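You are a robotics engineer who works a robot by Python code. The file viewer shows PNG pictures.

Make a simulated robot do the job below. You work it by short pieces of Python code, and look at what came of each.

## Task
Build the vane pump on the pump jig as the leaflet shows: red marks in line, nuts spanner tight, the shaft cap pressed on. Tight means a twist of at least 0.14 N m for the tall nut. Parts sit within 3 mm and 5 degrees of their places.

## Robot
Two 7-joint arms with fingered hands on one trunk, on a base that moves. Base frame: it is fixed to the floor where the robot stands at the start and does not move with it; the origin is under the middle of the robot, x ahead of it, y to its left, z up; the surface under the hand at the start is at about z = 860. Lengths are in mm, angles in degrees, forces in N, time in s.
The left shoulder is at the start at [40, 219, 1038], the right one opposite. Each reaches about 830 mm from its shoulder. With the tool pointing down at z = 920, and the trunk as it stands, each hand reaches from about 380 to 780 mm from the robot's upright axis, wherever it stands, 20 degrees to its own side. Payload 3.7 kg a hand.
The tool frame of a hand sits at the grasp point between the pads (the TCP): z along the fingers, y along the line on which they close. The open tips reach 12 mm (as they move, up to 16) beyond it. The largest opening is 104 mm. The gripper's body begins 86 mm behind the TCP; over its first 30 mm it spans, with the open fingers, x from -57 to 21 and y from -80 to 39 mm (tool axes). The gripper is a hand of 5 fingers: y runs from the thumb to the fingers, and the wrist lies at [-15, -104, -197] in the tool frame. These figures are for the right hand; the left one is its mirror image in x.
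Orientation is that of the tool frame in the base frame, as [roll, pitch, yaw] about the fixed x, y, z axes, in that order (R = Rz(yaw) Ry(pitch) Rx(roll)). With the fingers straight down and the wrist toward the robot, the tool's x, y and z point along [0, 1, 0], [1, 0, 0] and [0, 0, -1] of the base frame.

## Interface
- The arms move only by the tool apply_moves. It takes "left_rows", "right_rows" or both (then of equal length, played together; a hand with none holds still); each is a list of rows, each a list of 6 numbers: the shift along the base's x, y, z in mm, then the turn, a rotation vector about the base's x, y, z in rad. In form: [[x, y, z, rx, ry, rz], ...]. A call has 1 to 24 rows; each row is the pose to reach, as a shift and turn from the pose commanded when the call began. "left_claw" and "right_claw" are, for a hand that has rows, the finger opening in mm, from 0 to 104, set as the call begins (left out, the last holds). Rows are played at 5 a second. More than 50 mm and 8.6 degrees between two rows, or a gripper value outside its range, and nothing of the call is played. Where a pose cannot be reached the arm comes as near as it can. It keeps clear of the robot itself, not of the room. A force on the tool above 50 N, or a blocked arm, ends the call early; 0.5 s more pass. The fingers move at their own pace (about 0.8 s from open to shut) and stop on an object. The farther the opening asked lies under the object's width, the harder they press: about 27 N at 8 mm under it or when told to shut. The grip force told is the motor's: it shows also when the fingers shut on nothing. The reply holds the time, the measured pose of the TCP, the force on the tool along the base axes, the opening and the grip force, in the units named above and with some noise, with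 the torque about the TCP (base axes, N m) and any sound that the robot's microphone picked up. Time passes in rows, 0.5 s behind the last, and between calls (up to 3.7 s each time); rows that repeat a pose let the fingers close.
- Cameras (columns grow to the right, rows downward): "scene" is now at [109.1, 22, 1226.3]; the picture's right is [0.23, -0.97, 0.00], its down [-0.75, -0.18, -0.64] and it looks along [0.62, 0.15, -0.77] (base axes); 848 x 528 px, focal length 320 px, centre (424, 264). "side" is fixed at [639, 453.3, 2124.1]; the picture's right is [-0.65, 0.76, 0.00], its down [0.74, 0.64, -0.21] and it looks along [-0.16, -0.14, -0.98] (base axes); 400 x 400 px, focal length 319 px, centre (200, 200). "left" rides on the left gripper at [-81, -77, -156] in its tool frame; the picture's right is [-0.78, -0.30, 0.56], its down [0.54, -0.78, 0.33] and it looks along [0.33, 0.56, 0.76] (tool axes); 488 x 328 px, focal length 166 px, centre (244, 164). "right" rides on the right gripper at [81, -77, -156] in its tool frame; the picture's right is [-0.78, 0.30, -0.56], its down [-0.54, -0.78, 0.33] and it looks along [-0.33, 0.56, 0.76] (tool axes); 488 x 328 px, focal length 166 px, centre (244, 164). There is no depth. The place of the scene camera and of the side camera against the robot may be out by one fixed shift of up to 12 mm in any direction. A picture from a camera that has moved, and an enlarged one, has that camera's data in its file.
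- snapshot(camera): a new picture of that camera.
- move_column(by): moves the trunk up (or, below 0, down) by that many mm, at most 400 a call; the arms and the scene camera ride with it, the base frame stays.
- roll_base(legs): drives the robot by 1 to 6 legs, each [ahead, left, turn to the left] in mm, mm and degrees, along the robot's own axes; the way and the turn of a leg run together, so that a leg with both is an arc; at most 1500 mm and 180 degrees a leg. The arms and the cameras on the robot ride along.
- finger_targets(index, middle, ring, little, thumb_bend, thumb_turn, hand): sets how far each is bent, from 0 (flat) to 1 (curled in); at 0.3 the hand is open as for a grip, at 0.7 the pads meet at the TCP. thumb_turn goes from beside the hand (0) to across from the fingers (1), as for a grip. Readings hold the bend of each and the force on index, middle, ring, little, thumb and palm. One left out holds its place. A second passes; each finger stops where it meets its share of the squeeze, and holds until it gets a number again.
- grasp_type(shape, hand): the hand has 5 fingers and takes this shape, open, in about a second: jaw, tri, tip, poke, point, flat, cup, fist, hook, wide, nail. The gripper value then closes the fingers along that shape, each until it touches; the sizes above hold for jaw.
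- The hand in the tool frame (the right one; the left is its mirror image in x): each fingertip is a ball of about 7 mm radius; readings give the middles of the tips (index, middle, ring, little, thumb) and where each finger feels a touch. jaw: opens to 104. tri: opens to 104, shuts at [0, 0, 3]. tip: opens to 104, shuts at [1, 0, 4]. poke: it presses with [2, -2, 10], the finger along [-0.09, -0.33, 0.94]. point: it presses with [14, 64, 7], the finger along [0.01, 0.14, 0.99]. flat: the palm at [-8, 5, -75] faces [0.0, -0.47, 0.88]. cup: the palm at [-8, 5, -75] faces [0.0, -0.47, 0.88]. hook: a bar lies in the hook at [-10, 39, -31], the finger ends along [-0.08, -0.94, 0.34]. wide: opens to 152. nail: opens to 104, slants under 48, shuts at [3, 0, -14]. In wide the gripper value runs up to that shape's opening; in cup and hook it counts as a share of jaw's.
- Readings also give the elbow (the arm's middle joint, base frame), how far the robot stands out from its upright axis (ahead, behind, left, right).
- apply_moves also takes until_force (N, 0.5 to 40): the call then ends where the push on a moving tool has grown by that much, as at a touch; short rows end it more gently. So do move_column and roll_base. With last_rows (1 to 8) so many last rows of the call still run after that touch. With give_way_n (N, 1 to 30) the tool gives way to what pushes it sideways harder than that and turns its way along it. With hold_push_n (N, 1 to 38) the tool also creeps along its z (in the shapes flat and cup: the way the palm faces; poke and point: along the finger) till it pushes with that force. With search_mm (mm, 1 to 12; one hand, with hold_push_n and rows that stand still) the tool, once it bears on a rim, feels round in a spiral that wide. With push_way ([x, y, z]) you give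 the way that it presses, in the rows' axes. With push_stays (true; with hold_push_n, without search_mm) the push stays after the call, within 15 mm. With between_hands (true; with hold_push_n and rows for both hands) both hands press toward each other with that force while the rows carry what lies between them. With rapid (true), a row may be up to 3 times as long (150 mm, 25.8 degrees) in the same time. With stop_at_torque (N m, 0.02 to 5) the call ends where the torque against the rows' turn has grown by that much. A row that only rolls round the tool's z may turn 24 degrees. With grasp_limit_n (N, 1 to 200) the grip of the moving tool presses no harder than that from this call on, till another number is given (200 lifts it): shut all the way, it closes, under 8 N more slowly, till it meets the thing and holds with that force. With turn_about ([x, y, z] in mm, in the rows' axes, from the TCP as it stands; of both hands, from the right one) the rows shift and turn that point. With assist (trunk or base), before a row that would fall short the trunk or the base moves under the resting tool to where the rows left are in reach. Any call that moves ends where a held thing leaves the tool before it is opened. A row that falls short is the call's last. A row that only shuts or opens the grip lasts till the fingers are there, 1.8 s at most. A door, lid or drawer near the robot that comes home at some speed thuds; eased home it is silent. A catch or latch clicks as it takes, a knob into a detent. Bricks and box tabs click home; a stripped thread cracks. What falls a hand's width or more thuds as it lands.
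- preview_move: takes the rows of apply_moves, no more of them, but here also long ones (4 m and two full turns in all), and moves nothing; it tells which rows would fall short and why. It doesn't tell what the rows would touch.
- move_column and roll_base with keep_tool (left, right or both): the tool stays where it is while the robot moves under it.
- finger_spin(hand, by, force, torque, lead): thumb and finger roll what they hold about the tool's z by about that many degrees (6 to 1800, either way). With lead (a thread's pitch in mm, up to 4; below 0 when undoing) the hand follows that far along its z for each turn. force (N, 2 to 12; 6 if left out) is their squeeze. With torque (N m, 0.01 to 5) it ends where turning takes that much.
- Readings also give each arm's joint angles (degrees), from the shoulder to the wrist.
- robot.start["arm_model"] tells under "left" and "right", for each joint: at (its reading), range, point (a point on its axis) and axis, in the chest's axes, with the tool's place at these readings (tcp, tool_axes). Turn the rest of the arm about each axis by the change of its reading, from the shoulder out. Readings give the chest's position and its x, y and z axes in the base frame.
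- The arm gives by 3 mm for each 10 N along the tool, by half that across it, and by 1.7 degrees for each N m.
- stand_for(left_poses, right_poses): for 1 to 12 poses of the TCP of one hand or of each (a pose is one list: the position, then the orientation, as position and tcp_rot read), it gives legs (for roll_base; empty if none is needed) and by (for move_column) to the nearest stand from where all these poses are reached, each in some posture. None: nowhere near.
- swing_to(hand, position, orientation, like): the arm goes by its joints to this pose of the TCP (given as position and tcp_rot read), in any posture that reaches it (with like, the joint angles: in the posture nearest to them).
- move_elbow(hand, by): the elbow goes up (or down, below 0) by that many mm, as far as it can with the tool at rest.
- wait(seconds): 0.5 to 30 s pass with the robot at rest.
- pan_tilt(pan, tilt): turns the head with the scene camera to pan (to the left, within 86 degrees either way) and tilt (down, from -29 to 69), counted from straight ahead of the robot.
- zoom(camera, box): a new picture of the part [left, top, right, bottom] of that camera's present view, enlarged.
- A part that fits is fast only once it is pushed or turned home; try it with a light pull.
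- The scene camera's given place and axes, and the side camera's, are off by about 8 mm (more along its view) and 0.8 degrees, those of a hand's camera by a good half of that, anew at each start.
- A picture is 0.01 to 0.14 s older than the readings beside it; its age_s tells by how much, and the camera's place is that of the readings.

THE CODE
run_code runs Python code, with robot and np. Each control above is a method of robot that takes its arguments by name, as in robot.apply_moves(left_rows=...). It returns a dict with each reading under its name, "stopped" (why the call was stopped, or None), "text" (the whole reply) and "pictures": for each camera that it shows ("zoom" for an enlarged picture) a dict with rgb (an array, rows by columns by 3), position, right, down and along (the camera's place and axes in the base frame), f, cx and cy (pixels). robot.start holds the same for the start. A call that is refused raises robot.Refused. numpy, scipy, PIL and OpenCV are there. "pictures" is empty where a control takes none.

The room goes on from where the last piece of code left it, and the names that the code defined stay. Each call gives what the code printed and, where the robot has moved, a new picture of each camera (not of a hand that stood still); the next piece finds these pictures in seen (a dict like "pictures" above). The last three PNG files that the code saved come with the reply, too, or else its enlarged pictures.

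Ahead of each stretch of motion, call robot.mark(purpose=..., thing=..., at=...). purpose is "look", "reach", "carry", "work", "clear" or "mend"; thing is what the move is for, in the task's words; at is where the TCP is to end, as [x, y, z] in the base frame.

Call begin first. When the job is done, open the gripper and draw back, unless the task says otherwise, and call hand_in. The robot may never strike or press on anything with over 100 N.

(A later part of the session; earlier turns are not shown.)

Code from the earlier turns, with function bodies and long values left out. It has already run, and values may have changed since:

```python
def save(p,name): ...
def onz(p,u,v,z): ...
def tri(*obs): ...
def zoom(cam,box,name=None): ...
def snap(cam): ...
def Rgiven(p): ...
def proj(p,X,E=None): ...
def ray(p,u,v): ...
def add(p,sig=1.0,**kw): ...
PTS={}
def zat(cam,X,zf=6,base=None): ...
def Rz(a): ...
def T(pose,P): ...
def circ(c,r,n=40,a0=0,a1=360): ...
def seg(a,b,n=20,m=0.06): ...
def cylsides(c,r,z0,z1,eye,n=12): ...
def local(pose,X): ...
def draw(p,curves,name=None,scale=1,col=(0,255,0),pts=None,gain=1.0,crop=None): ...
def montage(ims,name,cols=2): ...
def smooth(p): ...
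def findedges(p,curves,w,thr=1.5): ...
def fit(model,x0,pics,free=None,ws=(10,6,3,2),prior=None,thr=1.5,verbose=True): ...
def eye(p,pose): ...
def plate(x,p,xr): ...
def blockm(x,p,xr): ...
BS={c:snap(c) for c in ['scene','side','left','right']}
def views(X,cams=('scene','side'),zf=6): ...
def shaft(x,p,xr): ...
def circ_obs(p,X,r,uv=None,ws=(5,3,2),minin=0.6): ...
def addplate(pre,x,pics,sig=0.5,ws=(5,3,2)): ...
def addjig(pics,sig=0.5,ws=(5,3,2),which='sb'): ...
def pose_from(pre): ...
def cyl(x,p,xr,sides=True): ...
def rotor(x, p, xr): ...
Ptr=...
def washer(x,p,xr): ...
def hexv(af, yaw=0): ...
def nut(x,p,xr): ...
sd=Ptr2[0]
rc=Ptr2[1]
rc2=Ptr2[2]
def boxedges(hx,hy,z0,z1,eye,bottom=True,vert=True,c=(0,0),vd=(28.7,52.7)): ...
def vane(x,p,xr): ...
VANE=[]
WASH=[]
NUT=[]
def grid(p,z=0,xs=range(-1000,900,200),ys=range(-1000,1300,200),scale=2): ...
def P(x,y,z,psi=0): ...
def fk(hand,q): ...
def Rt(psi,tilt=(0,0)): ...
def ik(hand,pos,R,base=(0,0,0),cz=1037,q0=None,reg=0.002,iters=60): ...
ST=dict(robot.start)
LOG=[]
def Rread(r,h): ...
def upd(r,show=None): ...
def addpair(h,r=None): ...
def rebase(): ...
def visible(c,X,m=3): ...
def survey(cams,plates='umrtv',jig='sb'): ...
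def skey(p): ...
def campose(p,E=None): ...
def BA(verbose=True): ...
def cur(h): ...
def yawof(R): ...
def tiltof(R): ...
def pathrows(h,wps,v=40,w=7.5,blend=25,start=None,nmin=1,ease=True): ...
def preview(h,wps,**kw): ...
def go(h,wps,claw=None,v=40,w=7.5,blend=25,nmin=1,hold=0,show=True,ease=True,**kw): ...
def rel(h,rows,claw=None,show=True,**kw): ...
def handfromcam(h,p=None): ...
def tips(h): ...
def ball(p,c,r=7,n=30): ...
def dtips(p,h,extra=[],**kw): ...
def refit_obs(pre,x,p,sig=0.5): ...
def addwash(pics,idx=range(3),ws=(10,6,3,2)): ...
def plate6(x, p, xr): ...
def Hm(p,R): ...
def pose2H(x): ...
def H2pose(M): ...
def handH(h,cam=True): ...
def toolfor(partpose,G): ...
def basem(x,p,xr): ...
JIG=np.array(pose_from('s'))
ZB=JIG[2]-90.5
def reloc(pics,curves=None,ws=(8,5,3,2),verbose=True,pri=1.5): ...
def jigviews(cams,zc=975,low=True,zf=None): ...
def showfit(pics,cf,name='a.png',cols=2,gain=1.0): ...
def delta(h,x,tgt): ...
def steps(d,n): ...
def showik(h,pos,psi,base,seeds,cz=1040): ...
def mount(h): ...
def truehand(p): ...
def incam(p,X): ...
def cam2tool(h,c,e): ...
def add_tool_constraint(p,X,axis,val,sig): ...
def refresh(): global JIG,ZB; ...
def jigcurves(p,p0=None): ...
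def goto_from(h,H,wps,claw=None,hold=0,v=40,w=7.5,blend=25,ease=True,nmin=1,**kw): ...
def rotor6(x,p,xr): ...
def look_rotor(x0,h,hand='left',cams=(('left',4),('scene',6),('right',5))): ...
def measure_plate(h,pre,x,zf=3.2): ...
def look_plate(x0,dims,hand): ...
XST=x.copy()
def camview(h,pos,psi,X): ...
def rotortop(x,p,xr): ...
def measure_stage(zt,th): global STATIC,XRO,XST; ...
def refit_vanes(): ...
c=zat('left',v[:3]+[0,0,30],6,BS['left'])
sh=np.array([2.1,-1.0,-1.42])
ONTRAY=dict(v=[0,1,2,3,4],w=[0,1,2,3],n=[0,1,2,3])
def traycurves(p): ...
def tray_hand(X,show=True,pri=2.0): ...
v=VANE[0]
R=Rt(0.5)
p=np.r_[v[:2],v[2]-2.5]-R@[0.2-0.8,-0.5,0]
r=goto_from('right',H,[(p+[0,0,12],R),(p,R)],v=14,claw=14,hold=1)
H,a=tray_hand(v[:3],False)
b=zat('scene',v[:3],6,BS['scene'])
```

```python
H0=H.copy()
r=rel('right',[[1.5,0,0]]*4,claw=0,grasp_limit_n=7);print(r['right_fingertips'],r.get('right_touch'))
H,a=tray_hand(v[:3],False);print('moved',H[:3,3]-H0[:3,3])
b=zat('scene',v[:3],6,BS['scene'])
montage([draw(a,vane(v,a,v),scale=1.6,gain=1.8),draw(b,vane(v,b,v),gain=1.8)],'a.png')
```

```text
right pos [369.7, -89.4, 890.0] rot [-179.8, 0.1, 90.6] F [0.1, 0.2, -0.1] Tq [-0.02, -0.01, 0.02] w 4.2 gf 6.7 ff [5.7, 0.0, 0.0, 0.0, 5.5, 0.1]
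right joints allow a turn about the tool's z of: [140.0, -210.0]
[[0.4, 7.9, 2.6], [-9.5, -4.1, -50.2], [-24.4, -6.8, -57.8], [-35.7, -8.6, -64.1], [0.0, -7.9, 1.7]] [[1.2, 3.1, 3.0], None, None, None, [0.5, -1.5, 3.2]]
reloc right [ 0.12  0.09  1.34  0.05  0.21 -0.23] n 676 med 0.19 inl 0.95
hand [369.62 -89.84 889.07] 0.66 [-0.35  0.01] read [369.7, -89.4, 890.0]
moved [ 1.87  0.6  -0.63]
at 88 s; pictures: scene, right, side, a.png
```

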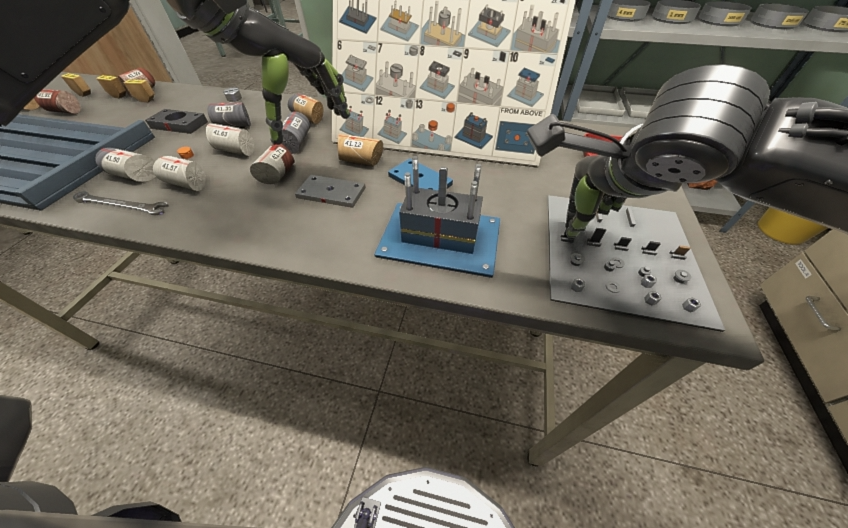

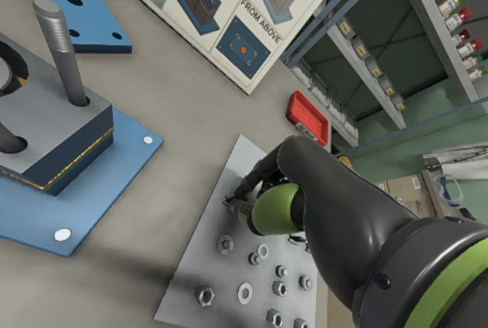

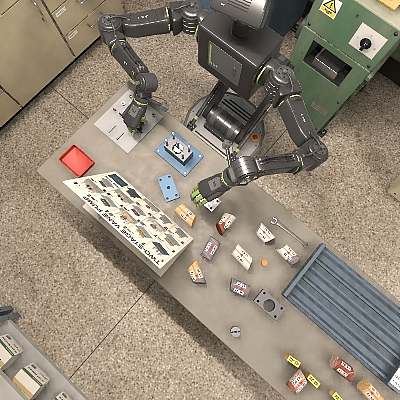

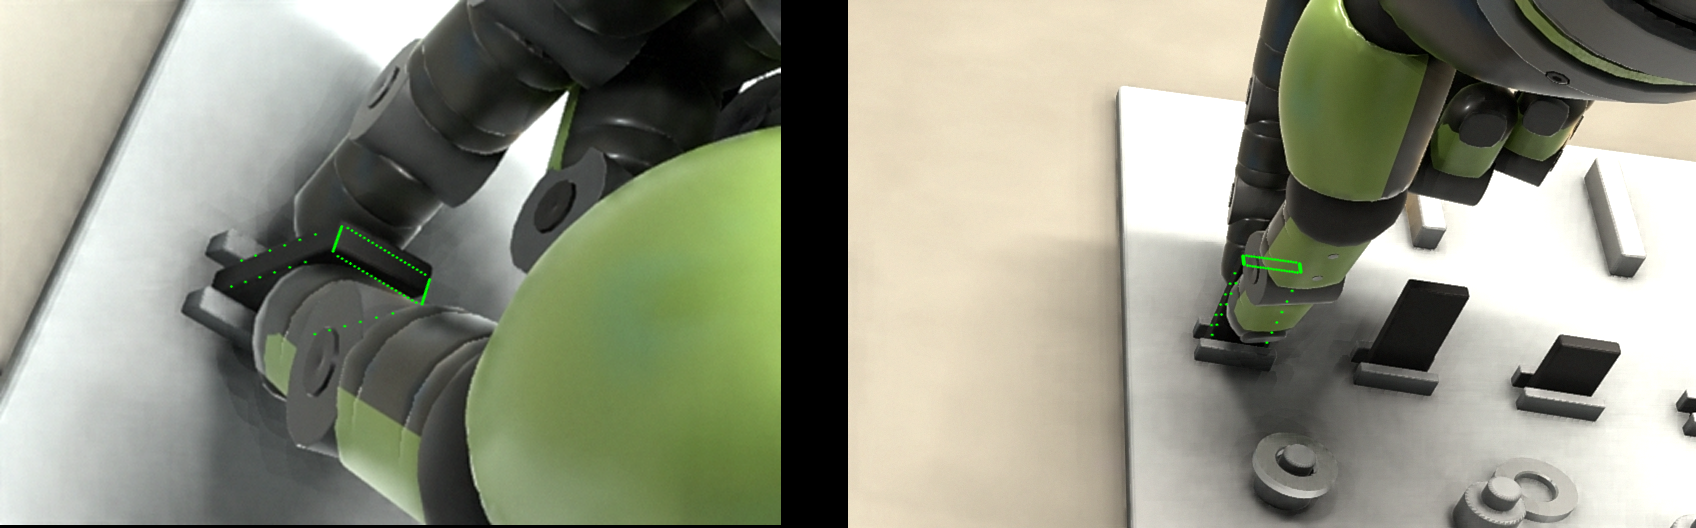

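```python
def vane6(x,p,xr):
    h=x[6];e=eye(p,xr[:6]);hx,hy=1.78,6.45
    return [T(x[:6],c) for c in boxedges(hx,hy,-h,0,e,bottom=True,vd=(2,6))]
def boxedges(hx,hy,z0,z1,eye,bottom=True,vert=True,c=(0,0),vd=(28.7,52.7)):
    C=[(c[0]-hx,c[1]-hy),(c[0]+hx,c[1]-hy),(c[0]+hx,c[1]+hy),(c[0]-hx,c[1]+hy)];N=[(0,-1),(1,0),(0,1),(-1,0)];out=[]
    vis=[np.dot(N[i],eye[:2])>vd[1-i%2]+0.03*abs(eye[2]) for i in range(4)]
    for i in range(4):
        a,b=C[i],C[(i+1)%4];n=20 if np.hypot(a[0]-b[0],a[1]-b[1])>5 else 7;m=0.06 if n==20 else 0.2
        out.append(seg((*a,z1),(*b,z1),n,m))
        if vis[i] and bottom: out.append(seg((*a,z0),(*b,z0),n,m))
        if vert and (vis[i] or vis[i-1]): out.append(seg((*a,z0),(*a,z1),*((6,0.2) if vd[0]>5 else (20,0.04))))
    return out
ONTRAY['v']=[1,2,3,4]
GR=np.linalg.inv(H)@pose2H([*v[:4],0,0]);print(GR[:3,3])
def slotpose(s,zbot,h,off=14.45):
    c=T(XRO,[[0,s*off,0]])[0];return [c[0],c[1],XRO[2]+zbot+h,XRO[3],0,0]
p,R=toolfor(slotpose(1,7,28.9),GR);R=Rt(yawof(R));print(p)
robot.mark(purpose='carry',thing='tall vane',at=[float(p[0]),float(p[1]),937])
o=H[:3,3]
r=goto_from('right',H,[(o+[0,0,35],None),((362,-70,990),None)],v=30)
r=upd(robot.finger_targets(middle=0.2,ring=0.2,little=0.15,hand='right'),['right']);print(r['right_fingertips'])
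r=go('right',[((345,0,1022),R),((p[0],p[1],1022),R)],v=28);print(r['right_fingertips'],r.get('right_touch'))
```

```text
[-1.08 -0.54 -3.71]
[334.55 109.51 956.09]
right pos [361.5, -70.7, 992.5] rot [-179.8, 0.1, 90.6] F [0.2, 0.2, -0.6] Tq [0.01, 0.01, -0.03] w 3.8 gf 6.6 ff [5.6, 0.0, 0.0, 0.0, 5.7, 0.0]
right joints allow a turn about the tool's z of: [120.0, -150.0]
right pos [361.3, -71.1, 992.2] rot [-179.8, 0.1, 90.6] F [0.0, -0.2, -0.3] Tq [-0.01, 0.01, 0.0] w 0.2 gf 5.5 ff [5.6, 0.0, 0.0, 0.0, 5.6, 0.0]
[[0.4, 7.9, 2.6], [-10.1, -3.5, -51.3], [-26.6, -3.6, -58.9], [-36.4, -5.3, -64.2], [0.0, -7.9, 1.7]]
right pos [334.6, 109.4, 1021.7] rot [179.7, 0.1, 90.0] F [0.1, 0.3, -0.2] Tq [0.02, -0.01, 0.03] w 0.2 gf 4.7 ff [5.6, 0.0, 0.1, 0.0, 5.5, 0.0]
right joints allow a turn about the tool's z of: [60.0, -140.0]
[[0.4, 7.9, 2.6], [-9.9, -2.8, -49.2], [-27.5, -3.6, -55.8], [-35.2, -6.3, -61.0], [0.0, -7.9, 1.7]] [[1.0, 3.3, 2.9], None, None, None, [-0.7, -0.7, 2.8]]
at 93 s; pictures: scene, right, side
```

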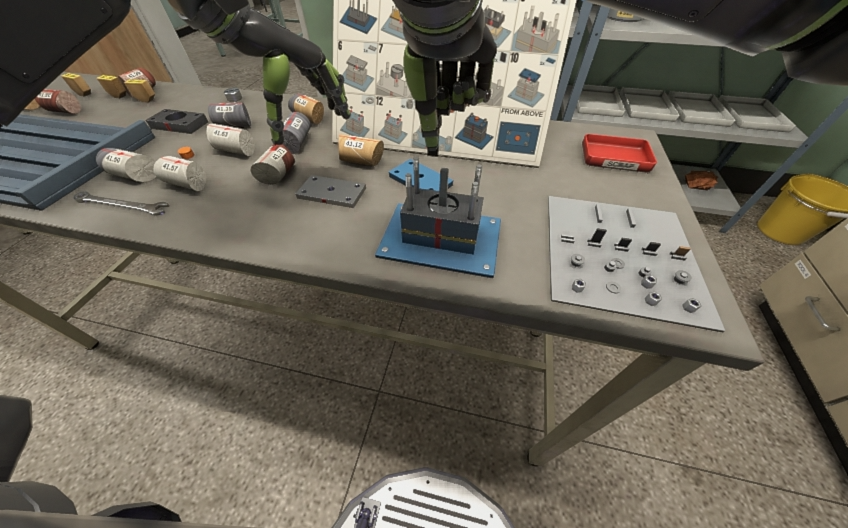

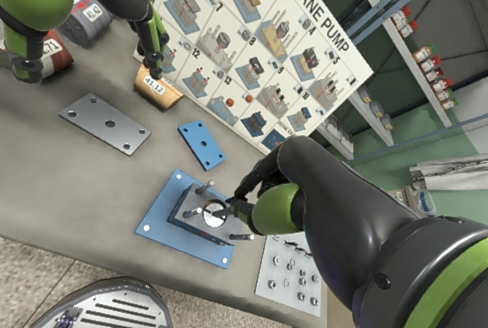

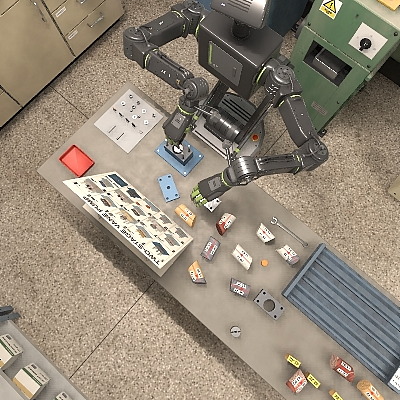

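```python
print(ST['right_bend'],ST['right_shape']);print([ (l.get('right_bend'),l['clock']) for l in LOG[-4:]])
r=upd(robot.finger_targets(middle=0.2,ring=0.2,little=0.15,hand='right'),['right']);print(r['right_fingertips'],r['right_bend'],r['clock'])
```

```text
[0.7, 0.94, 0.95, 0.96, 0.71, 1.0] fingers
[([0.7, 0.94, 0.97, 0.98, 0.69, 1.0], 87.9), ([0.7, 1.0, 1.0, 1.0, 0.71, 1.0], 89.4), ([0.7, 0.96, 0.97, 0.97, 0.71, 1.0], 90.7), ([0.7, 0.94, 0.95, 0.96, 0.71, 1.0], 92.8)]
right pos [334.9, 109.6, 1021.6] rot [179.7, 0.1, 90.0] F [0.5, 0.7, 0.0] Tq [-0.04, 0.02, -0.01] w 0.2 gf 5.4 ff [5.4, 0.1, 0.0, 0.1, 5.5, 0.1]
[[0.4, 7.9, 2.6], [-9.8, -1.0, -40.0], [-27.3, -3.8, -49.7], [-36.6, -6.6, -55.3], [0.0, -7.9, 1.7]] [0.7, 0.88, 0.91, 0.92, 0.71, 1.0] 94.1
at 94 s; pictures: scene, side
```

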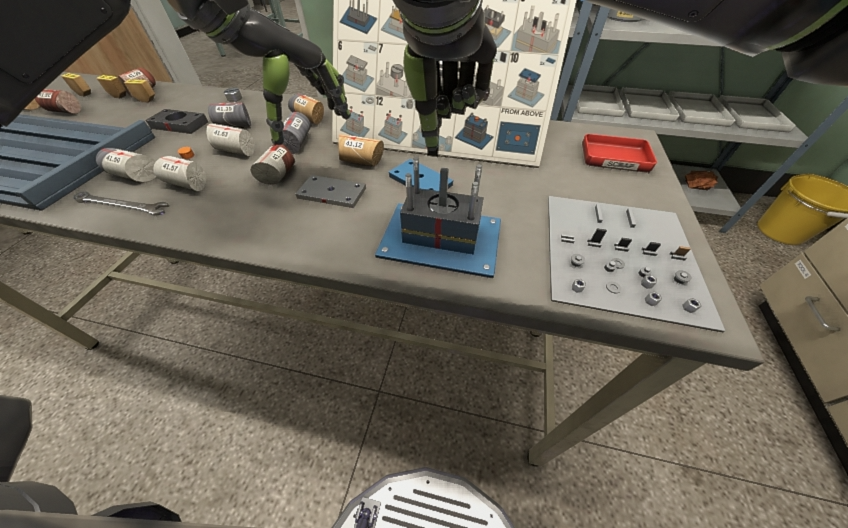

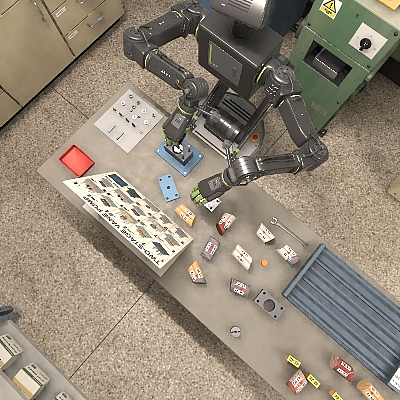

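```python
r=upd(robot.wait(seconds=3),['right']);print(r['right_fingertips'],r['right_bend'],r['clock'])
```

```text
right pos [334.9, 109.6, 1021.6] rot [179.7, 0.1, 90.0] F [-0.4, -0.1, -0.5] Tq [0.0, 0.0, 0.0] w 0.2 gf 5.7 ff [5.5, 0.1, 0.1, 0.1, 5.4, 0.0]
[[0.4, 7.9, 2.6], [-9.5, -0.4, -37.5], [-26.9, -3.5, -47.1], [-36.8, -6.8, -53.4], [0.0, -7.9, 1.7]] [0.7, 0.87, 0.9, 0.91, 0.71, 1.0] 97.1
at 97 s; pictures: scene, side
```

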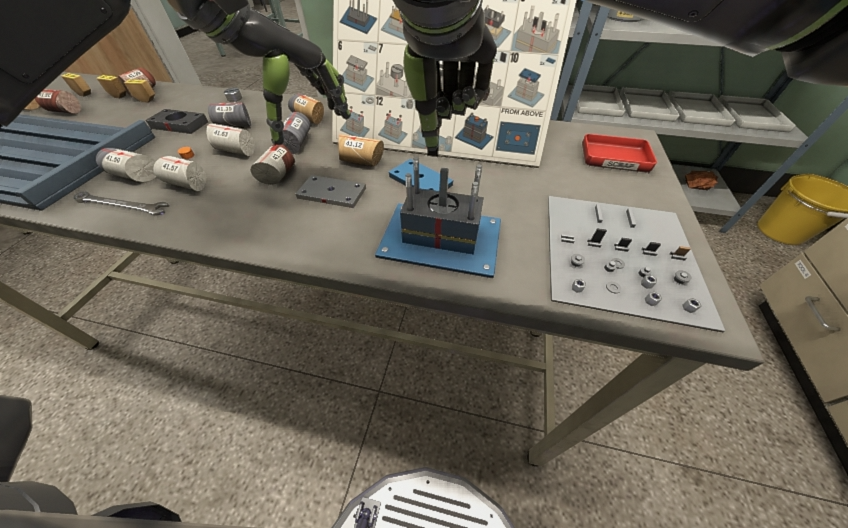

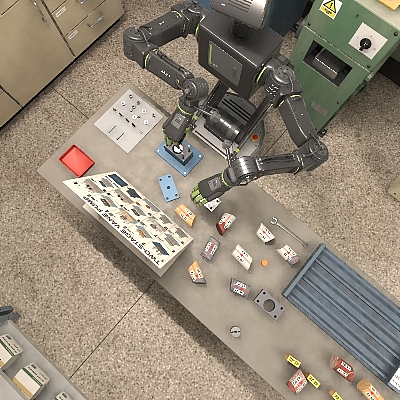

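```python
r=rel('right',[[0,0,-6],[0,0,-12]],grasp_limit_n=200);print(r['right_fingertips'],r['right_bend'],r['clock'])
r=upd(robot.finger_targets(middle=0.2,ring=0.2,little=0.15,hand='right'),['right']);print(r['right_fingertips'],r['right_bend'],r['clock'])
```

```text
right pos [335.7, 109.5, 1009.7] rot [179.8, 0.1, 90.0] F [0.1, 0.2, -0.6] Tq [-0.02, 0.02, -0.01] w 0.2 gf 5.3 ff [5.5, 0.0, 0.1, 0.0, 5.5, 0.1]
right joints allow a turn about the tool's z of: [60.0, -140.0]
[[0.4, 7.9, 2.6], [-11.1, 13.2, -20.9], [-27.3, 5.6, -32.4], [-39.1, 1.2, -39.3], [0.0, -7.9, 1.7]] [0.7, 0.75, 0.8, 0.81, 0.71, 1.0] 97.8
right pos [335.6, 109.6, 1010.0] rot [179.8, 0.1, 90.0] F [0.5, 0.3, 0.3] Tq [0.01, -0.02, -0.02] w 0.2 gf 5.3 ff [5.4, 0.1, 0.0, 0.1, 5.5, 0.0]
[[0.4, 7.9, 2.6], [-10.1, 46.1, -5.0], [-26.8, 33.3, -12.7], [-40.1, 24.3, -23.6], [0.0, -7.9, 1.7]] [0.7, 0.43, 0.55, 0.63, 0.7, 1.0] 99.1
at 99 s; pictures: scene, right, side
```

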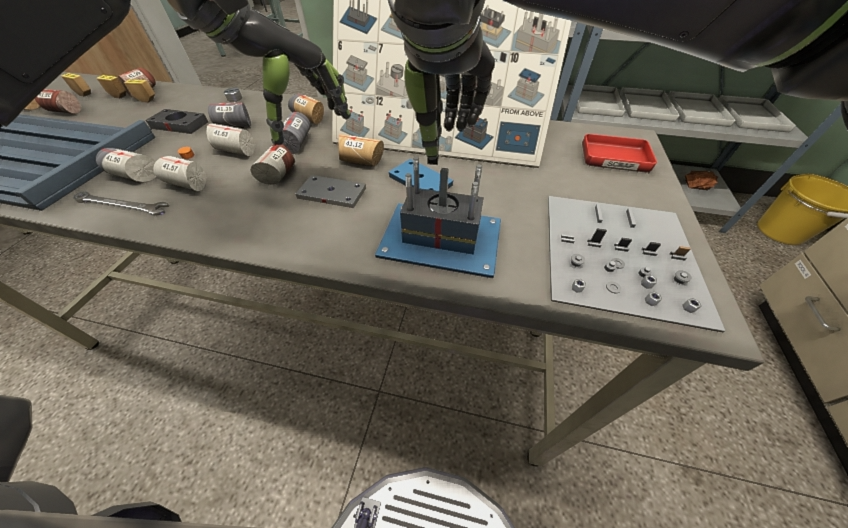

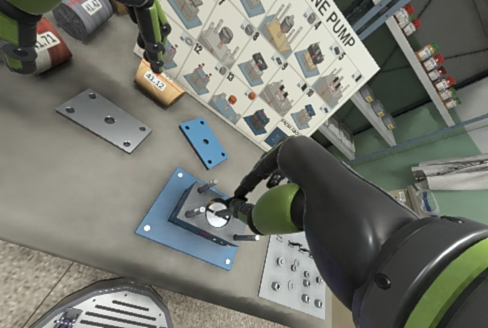

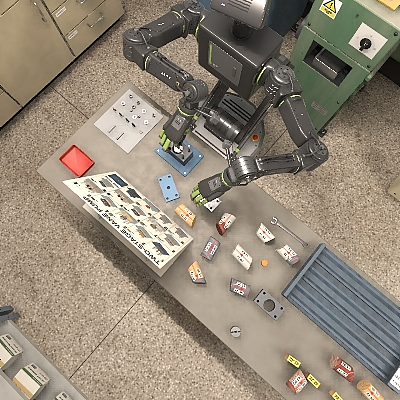

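```python
def stagecurves(p):
    cs=jigcurves(p)+shaft([JIG[0],JIG[1],ZB,JIG[3],3,5,92.3,1.26,1.5],p,[JIG[0],JIG[1],ZB,JIG[3]])[-4:]
    return cs+plate6(XST,p,XST)+rotortop(XRO,p,XRO)
def look_vane(x0,h,ws=(14,10,6,3,2),cams=('right','scene','left'),free=range(6)):
    rebase();c=T(x0[:6],[[0,0,-h*0.65]])[0]
    Pn=[zat(k,c,6,BS[k]) for k in cams]
    far=[zat(k,[JIG[0],JIG[1],935],zf,BS[k]) for k,zf in(('right',3),('scene',4.5),('left',2.5)) if k in cams]
    reloc(Pn+far,stagecurves,verbose=False)
    x=fit(vane6,[*x0[:6],h],Pn,free=free,ws=ws,prior=[3,3,3,6,6,6,1])
    ims=[]
    for p in Pn:
        u=proj(p,c);s=2.4 if p['cam']=='scene' else 2;W=[848,488][p['cam']!='scene'];Hh=[528,328][p['cam']!='scene'];w=130 if p['cam']=='scene' else 156
        l=int(np.clip(u[0]-w,0,W-2*w));t=int(np.clip(u[1]-w,0,Hh-2*w))
        ims.append(draw(p,vane6(x,p,x)+rotortop(XRO,p,XRO),scale=s,gain=1.7,crop=(l,t,l+2*w,t+2*w)))
    montage(ims,'a.png',3)
    b=local(XRO,T(x[:6],[[0,0,-h]])[0]);print('bottom in rotor frame',b,'yaw',round(x[3]-XRO[3],2),'tilt',x[4:6])
    return x,Pn
x,Pn=look_vane(H2pose(handH('right')@GR),28.9)
```

```text
fit [ 336.33  109.11 1013.23    4.28    0.44    2.82   28.9 ] n 180 med 0.33 inl 0.89
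bottom in rotor frame [ 0.9  15.33 60.46] yaw 4.11 tilt [0.44 2.82]
at 99 s; pictures: a.png
```

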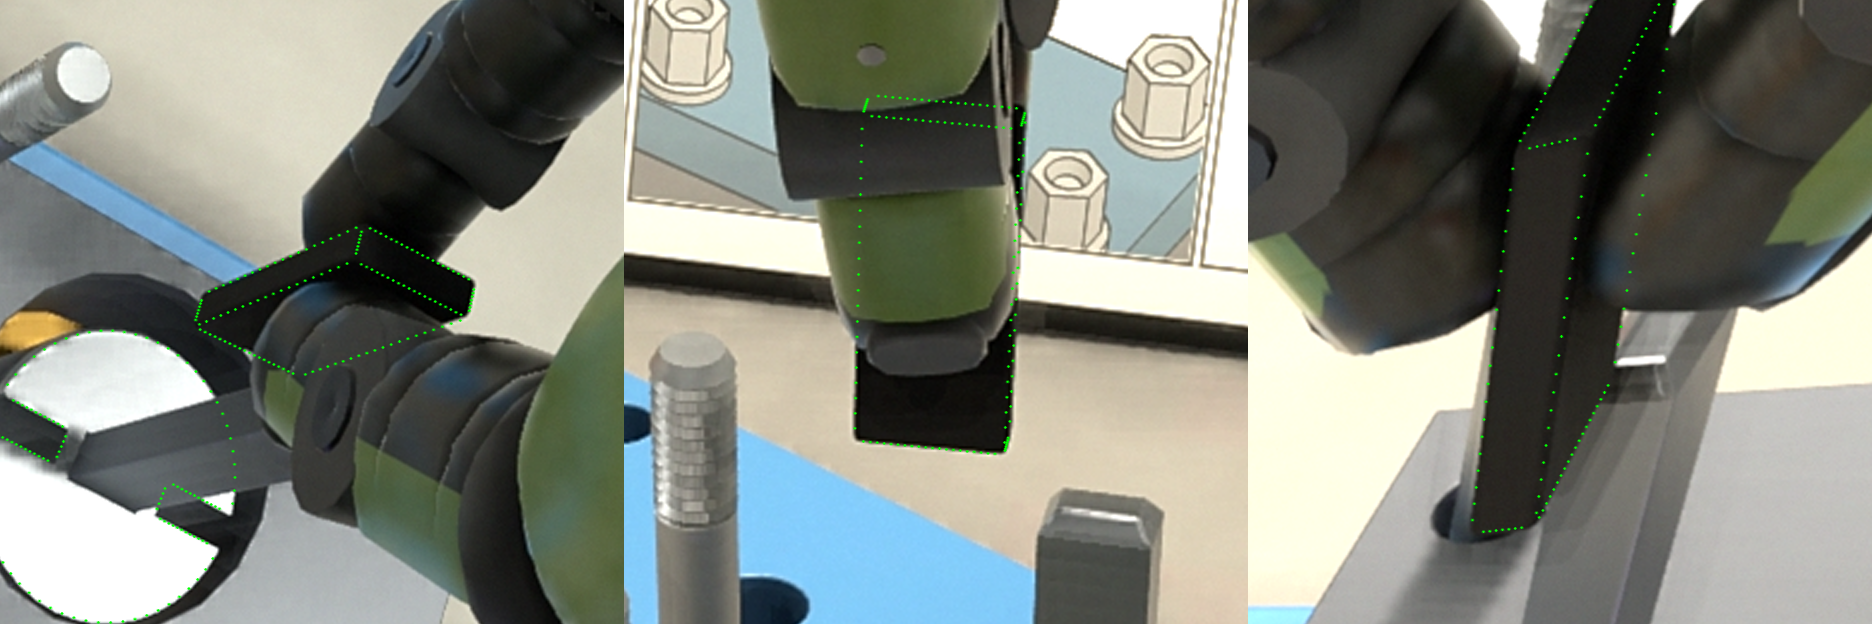

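```python
tg=slotpose(1,2.5,28.9);d=delta('right',x[:6],tg);print(d)
rows=[]
for f,g in [(0.04,0.3),(0.1,0.7),(0.2,1),(0.35,1),(0.5,1),(0.65,1),(0.8,1),(0.92,1),(1,1),(1,1)]:
    q=d*g;q[2]=d[2]*f;rows.append(q)
r=rel('right',rows,until_force=2.5);print(r['right_fingertips'])
x,Pn=look_vane(tg,28.9)
```

```text
[ -2.13  -0.64 -57.96  -0.01  -0.05  -0.07]
right pos [332.3, 109.8, 950.0] rot [177.0, 0.5, 86.0] F [-0.1, 0.5, -1.2] Tq [-0.02, 0.0, 0.05] w 0.2 gf 5.6 ff [5.5, 0.0, 0.0, 0.0, 5.4, 0.0]
right joints allow a turn about the tool's z of: [70.0, -160.0]
[[0.4, 7.9, 2.6], [-9.9, 48.6, -3.8], [-27.2, 35.6, -11.7], [-40.8, 29.8, -23.0], [0.0, -7.9, 1.7]]
fit [333.27 108.17 954.55   0.93   0.36   0.35  28.9 ] n 192 med 0.29 inl 0.92
bottom in rotor frame [-0.92 14.34  1.74] yaw 0.76 tilt [0.36 0.35]
at 102 s; pictures: scene, right, side, a.png
```

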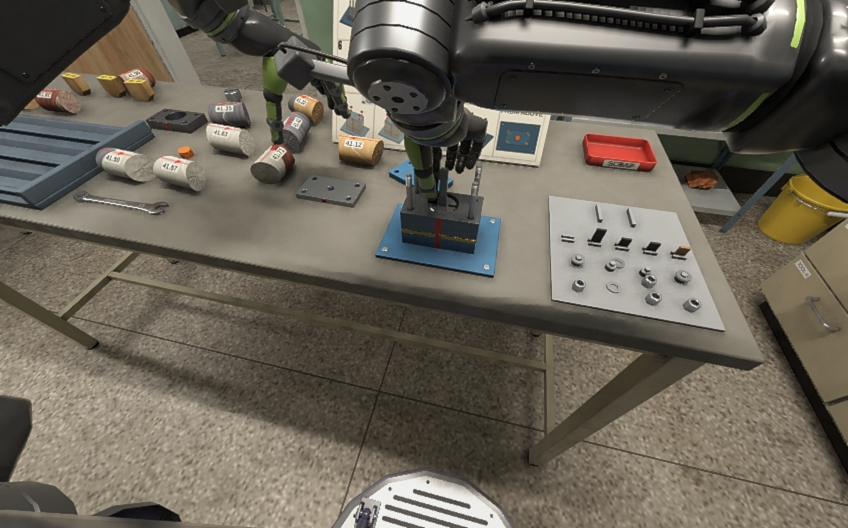

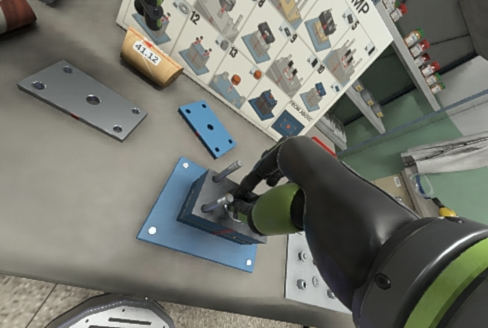

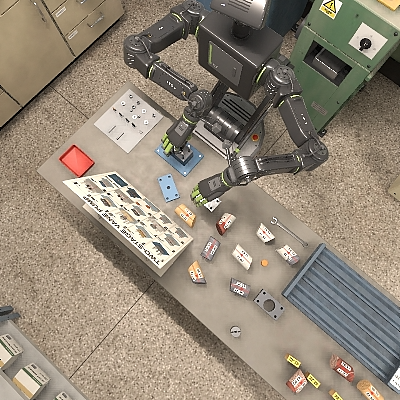

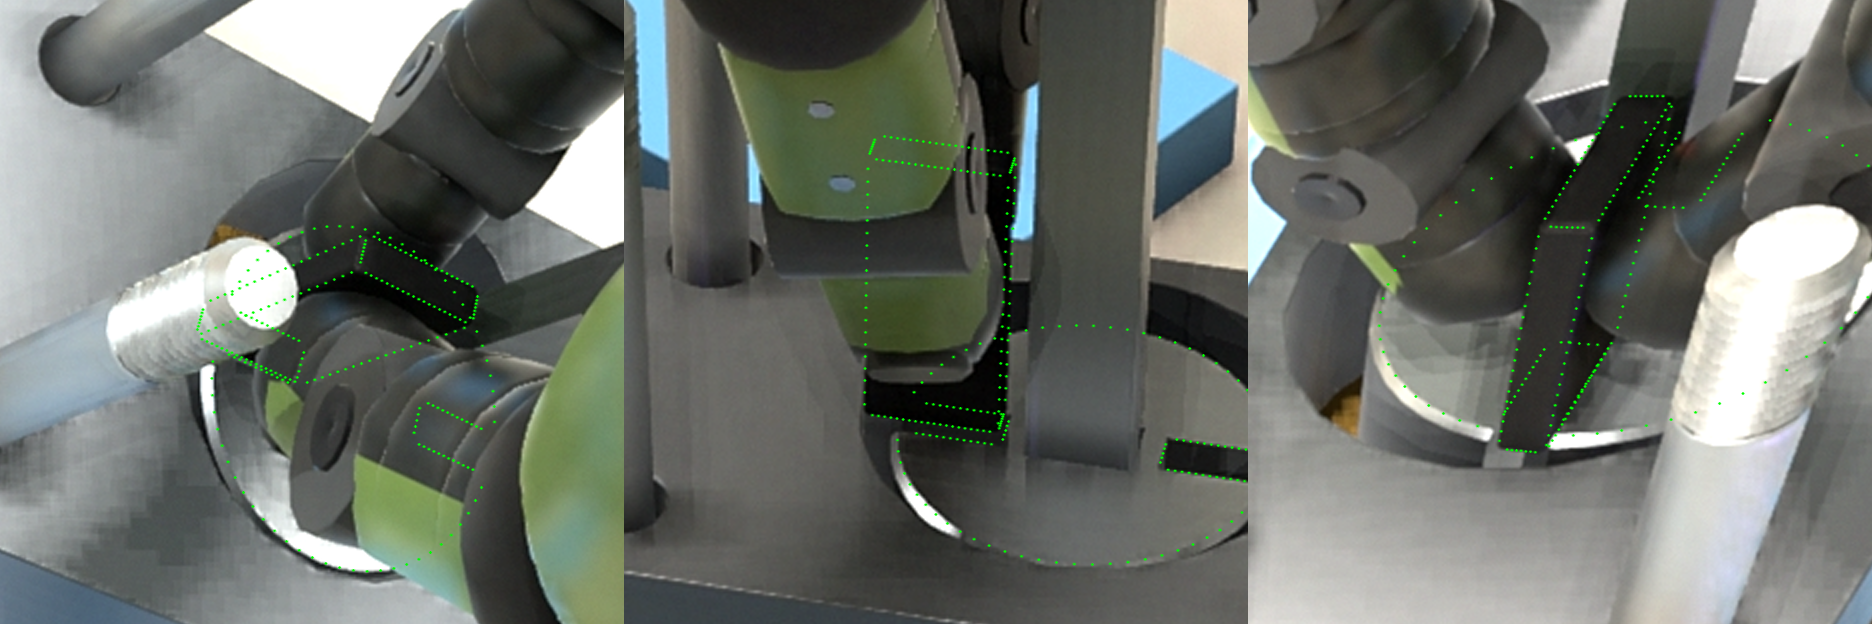

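```python
r=rel('right',[[0.85,0.05,-0.6]]*2)
x0=x.copy();x0[:3]+=[0.85,0.05,-0.6]
x,Pn=look_vane(x0,28.9,ws=(8,5,3,2))
```

```text
right pos [334.4, 109.2, 950.4] rot [177.0, 0.5, 86.0] F [-0.7, 0.0, -0.2] Tq [-0.01, 0.04, 0.04] w 0.2 gf 5.3 ff [5.4, 0.1, 0.1, 0.0, 5.4, 0.0]
right joints allow a turn about the tool's z of: [70.0, -160.0]
fit [334.57 108.02 953.65   1.48   0.57   0.34  28.9 ] n 168 med 0.23 inl 0.92
bottom in rotor frame [ 0.39 14.3   0.85] yaw 1.31 tilt [0.57 0.34]
at 102 s; pictures: scene, side, a.png
```

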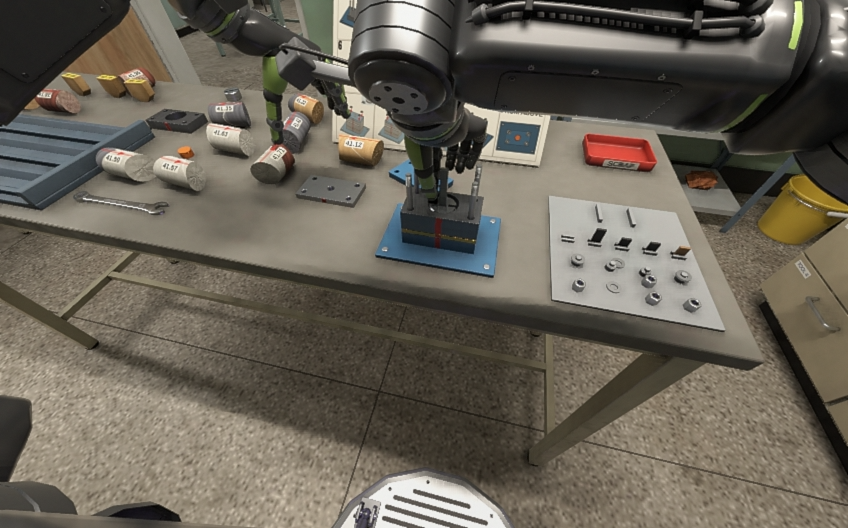

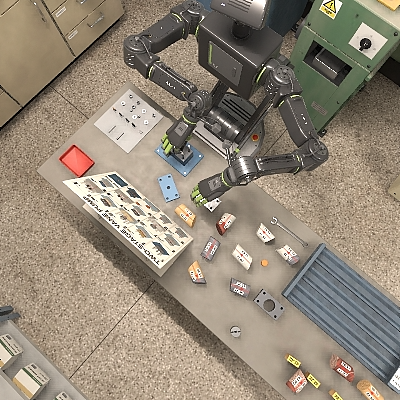

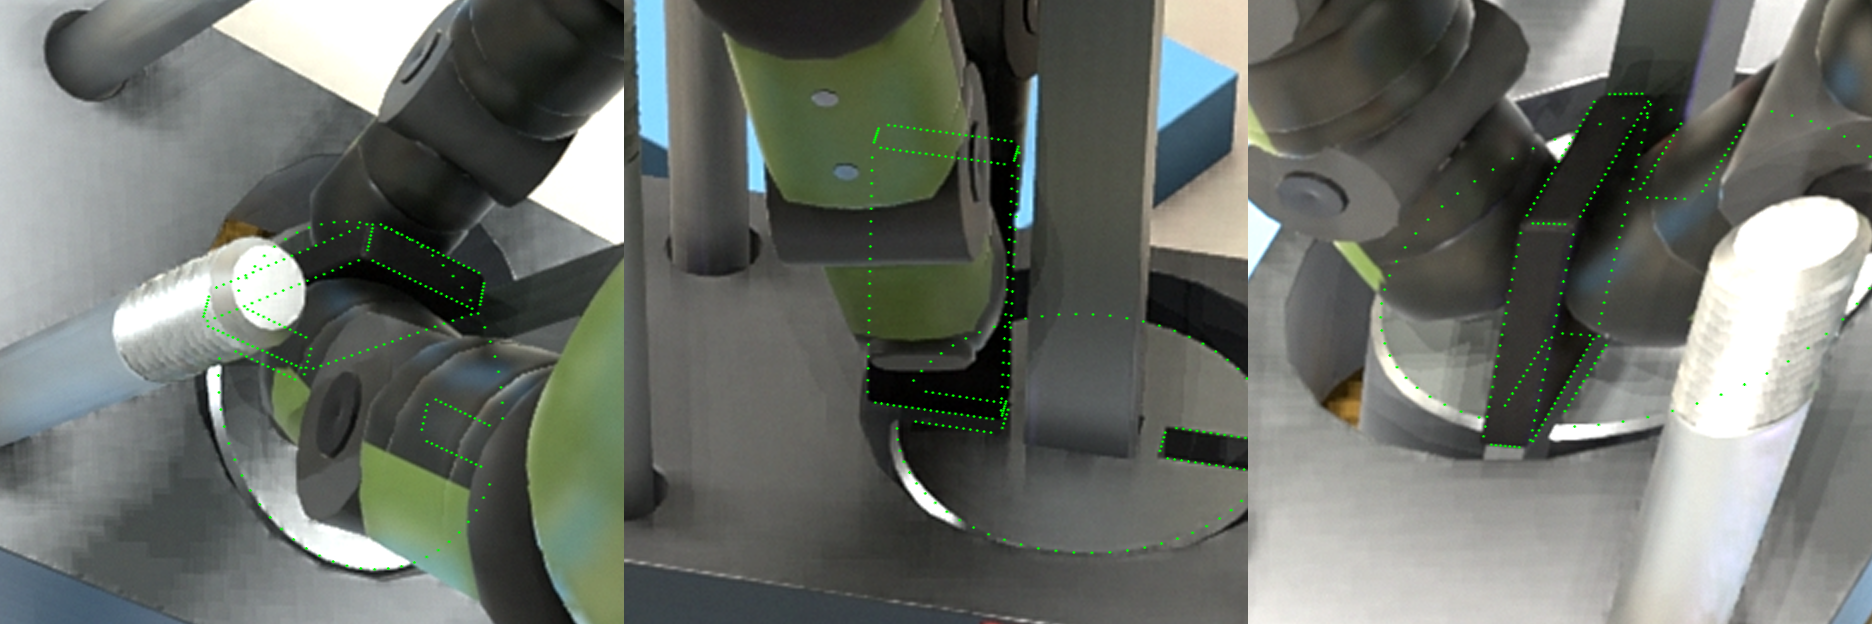

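```python
r=rel('right',[[-0.25,0.1,-z] for z in [0.5,1.2,2,3,4.5,6.5,9,11.5,13.5]],until_force=1.6)
x0=x.copy();x0[2]-=950.4-r['right_position'][2]
x,Pn=look_vane(x0,28.9,ws=(10,6,3,2))
```

```text
right pos [334.1, 110.3, 937.8] rot [177.0, 0.5, 86.0] F [-1.3, 1.0, 2.2] Tq [-0.01, 0.01, -0.02] w 0.2 gf 6.4 ff [5.4, 0.0, 0.1, 0.1, 7.7, 0.0]
STOPPED: stopped in row 9 (right hand): the force on the tool changed by as much as was asked; the commanded pose now lies on the row's line, as far along as the tool got
right joints allow a turn about the tool's z of: [70.0, -170.0] | stopped in row 9 (right hand): the force on the tool changed by as much as was asked; the commanded pose now lies on the row's line, as far along as the tool got
fit [335.48 107.95 940.92   1.75   2.25   3.06  28.9 ] n 148 med 0.39 inl 0.86
bottom in rotor frame [ -0.07  15.08 -11.83] yaw 1.58 tilt [2.25 3.06]
at 105 s; pictures: scene, right, side, a.png
```

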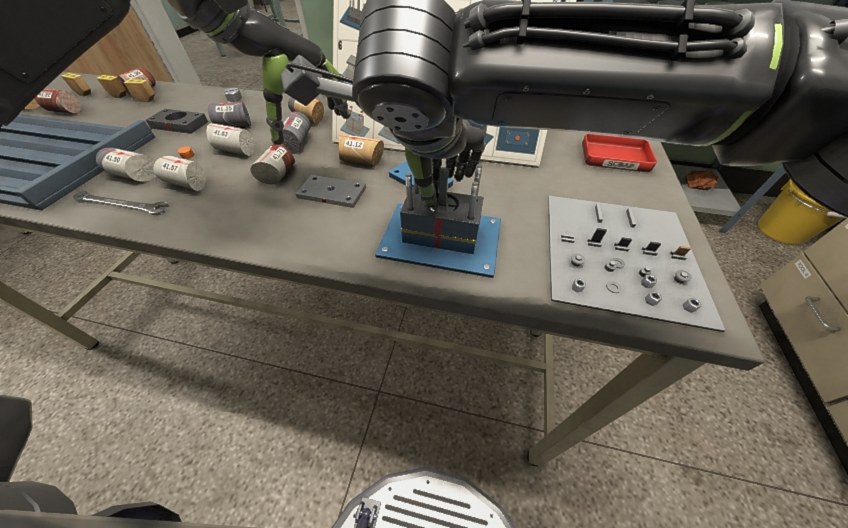

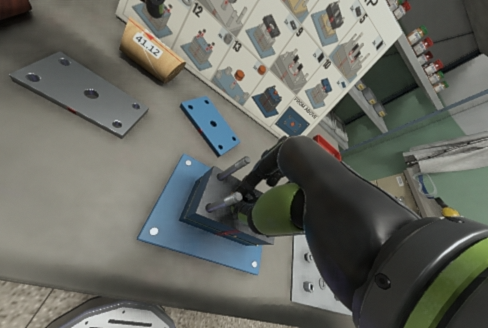

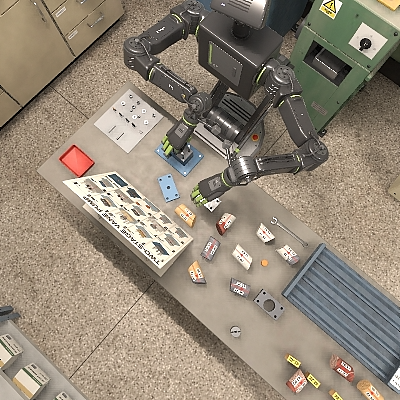

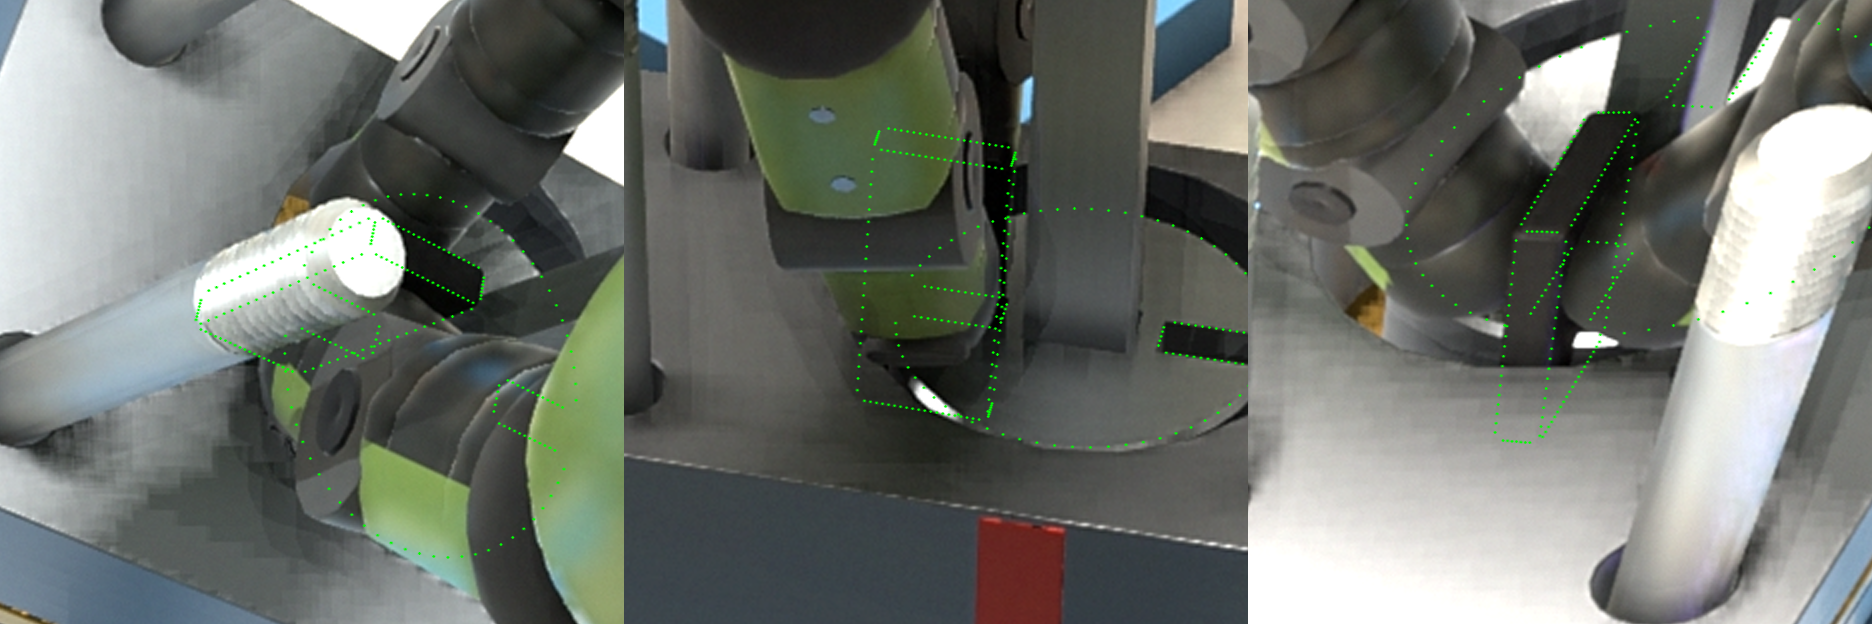

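```python
robot.mark(purpose='clear',thing='tall vane',at=[334,110,1005])
r=upd(robot.finger_targets(index=0.62,thumb_bend=0.62,hand='right'),['right']);print(r['right_fingertips'])
rebase();c=[XRO[0],XRO[1]+14,930]
montage([draw(zat(k,c,6,BS[k]),[],scale=1 if k=='scene' else 1.6,gain=1.6) for k in('scene','left')],'a.png')
```

```text
right pos [334.0, 110.5, 937.6] rot [177.0, 0.5, 86.0] F [-1.2, 0.2, -0.8] Tq [0.01, -0.01, 0.02] w 36.9 gf 0.0 ff [0.0, 0.1, 0.0, 0.0, 0.0, 0.1]
[[4.1, 16.8, 5.0], [-11.7, 65.8, 0.5], [-27.6, 50.7, -4.2], [-43.1, 45.2, -19.9], [-0.3, -33.6, 2.0]]
at 106 s; pictures: scene, right, side, a.png
```

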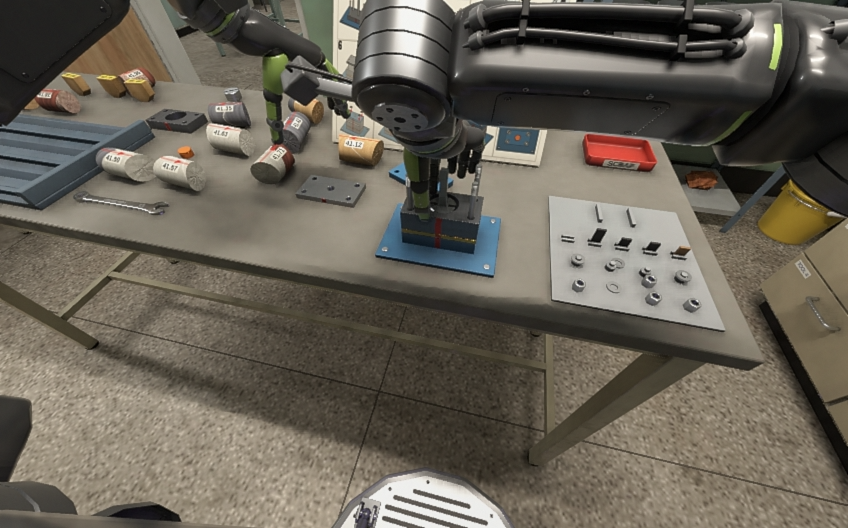

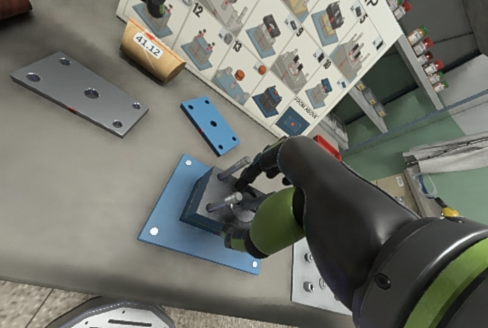

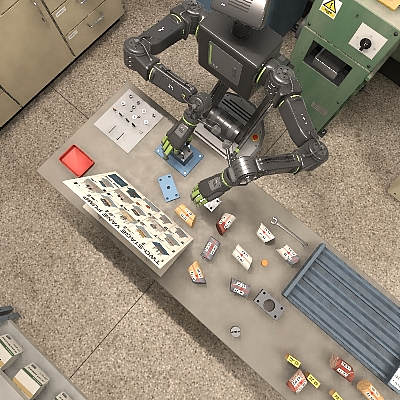

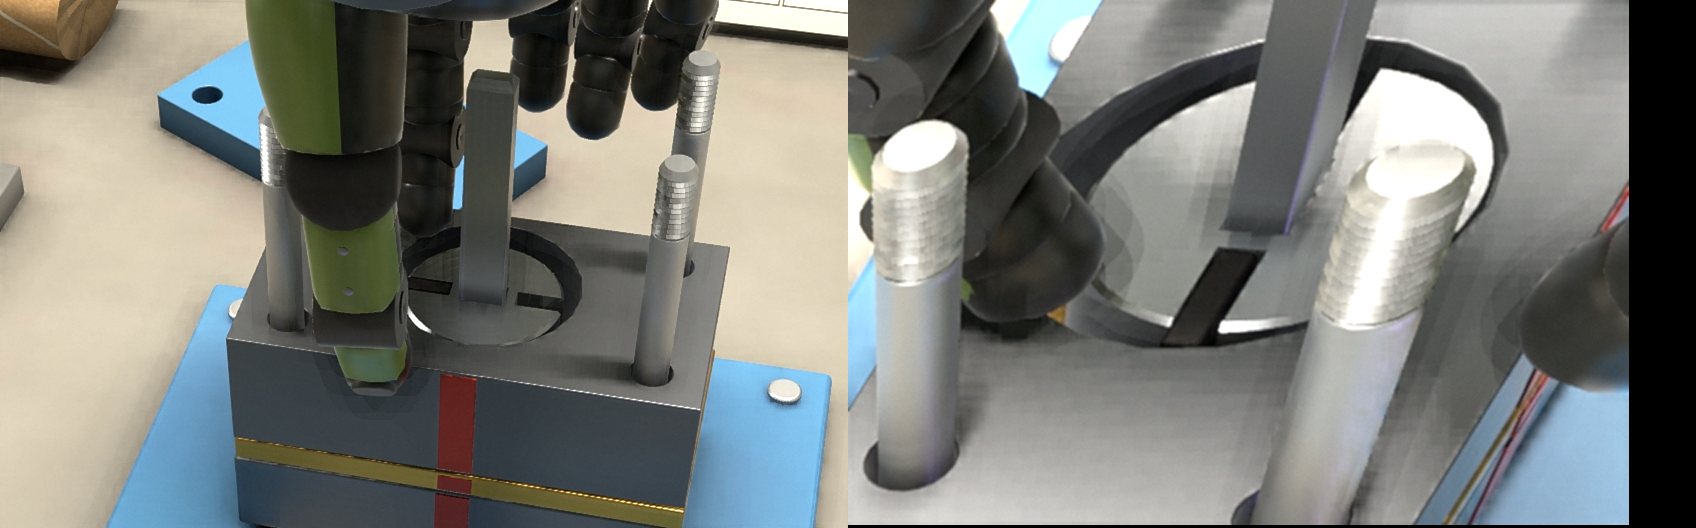

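```python
r=rel('right',[[0,0,8],[0,0,30],[0,0,55],[0,-3,68]],show=False)
def reach_vane(i,via=True):
    v=VANE[i];R=Rt(0.5);p=np.r_[v[:2],v[2]+22]
    robot.mark(purpose='reach',thing='tall vane' if i<2 else 'short vane',at=[float(p[0]),float(p[1]),float(v[2]-2)])
    o=cur('right')[0]
    wps=[((345,10,max(o[2],1005)+4),None),(p+[-3,15,45],R),(p,R)] if via else [(p+[-10,0,45],R),(p,R)]
    r=go('right',wps,v=36,claw=15,hold=1);print(r['right_fingertips'],r['right_shape']);addpair('right')
    return tray_hand(v[:3])
H,a=reach_vane(1)
```

```text
right joints allow a turn about the tool's z of: [60.0, -150.0]
right pos [369.1, -129.1, 912.2] rot [179.8, -0.1, 90.4] F [0.5, 1.2, -0.4] Tq [0.03, 0.0, -0.01] w 13.4 gf 0.1 ff [0.0, 0.0, 0.0, 0.0, 0.1, 0.1]
right joints allow a turn about the tool's z of: [140.0, -200.0]
[[-0.2, 13.8, 4.2], [-8.5, -3.5, -47.2], [-25.8, -7.5, -55.3], [-36.4, -8.3, -62.4], [-0.6, -15.1, 2.6]] tip
reloc right [-1.01 -1.61  0.88 -0.05 -0.01 -0.06] n 733 med 0.16 inl 0.95
hand [ 370.07 -129.04  912.52] 0.24 [-0.08 -0.22] read [369.1, -129.1, 912.2]
at 110 s; pictures: scene, right, side, a.png
```

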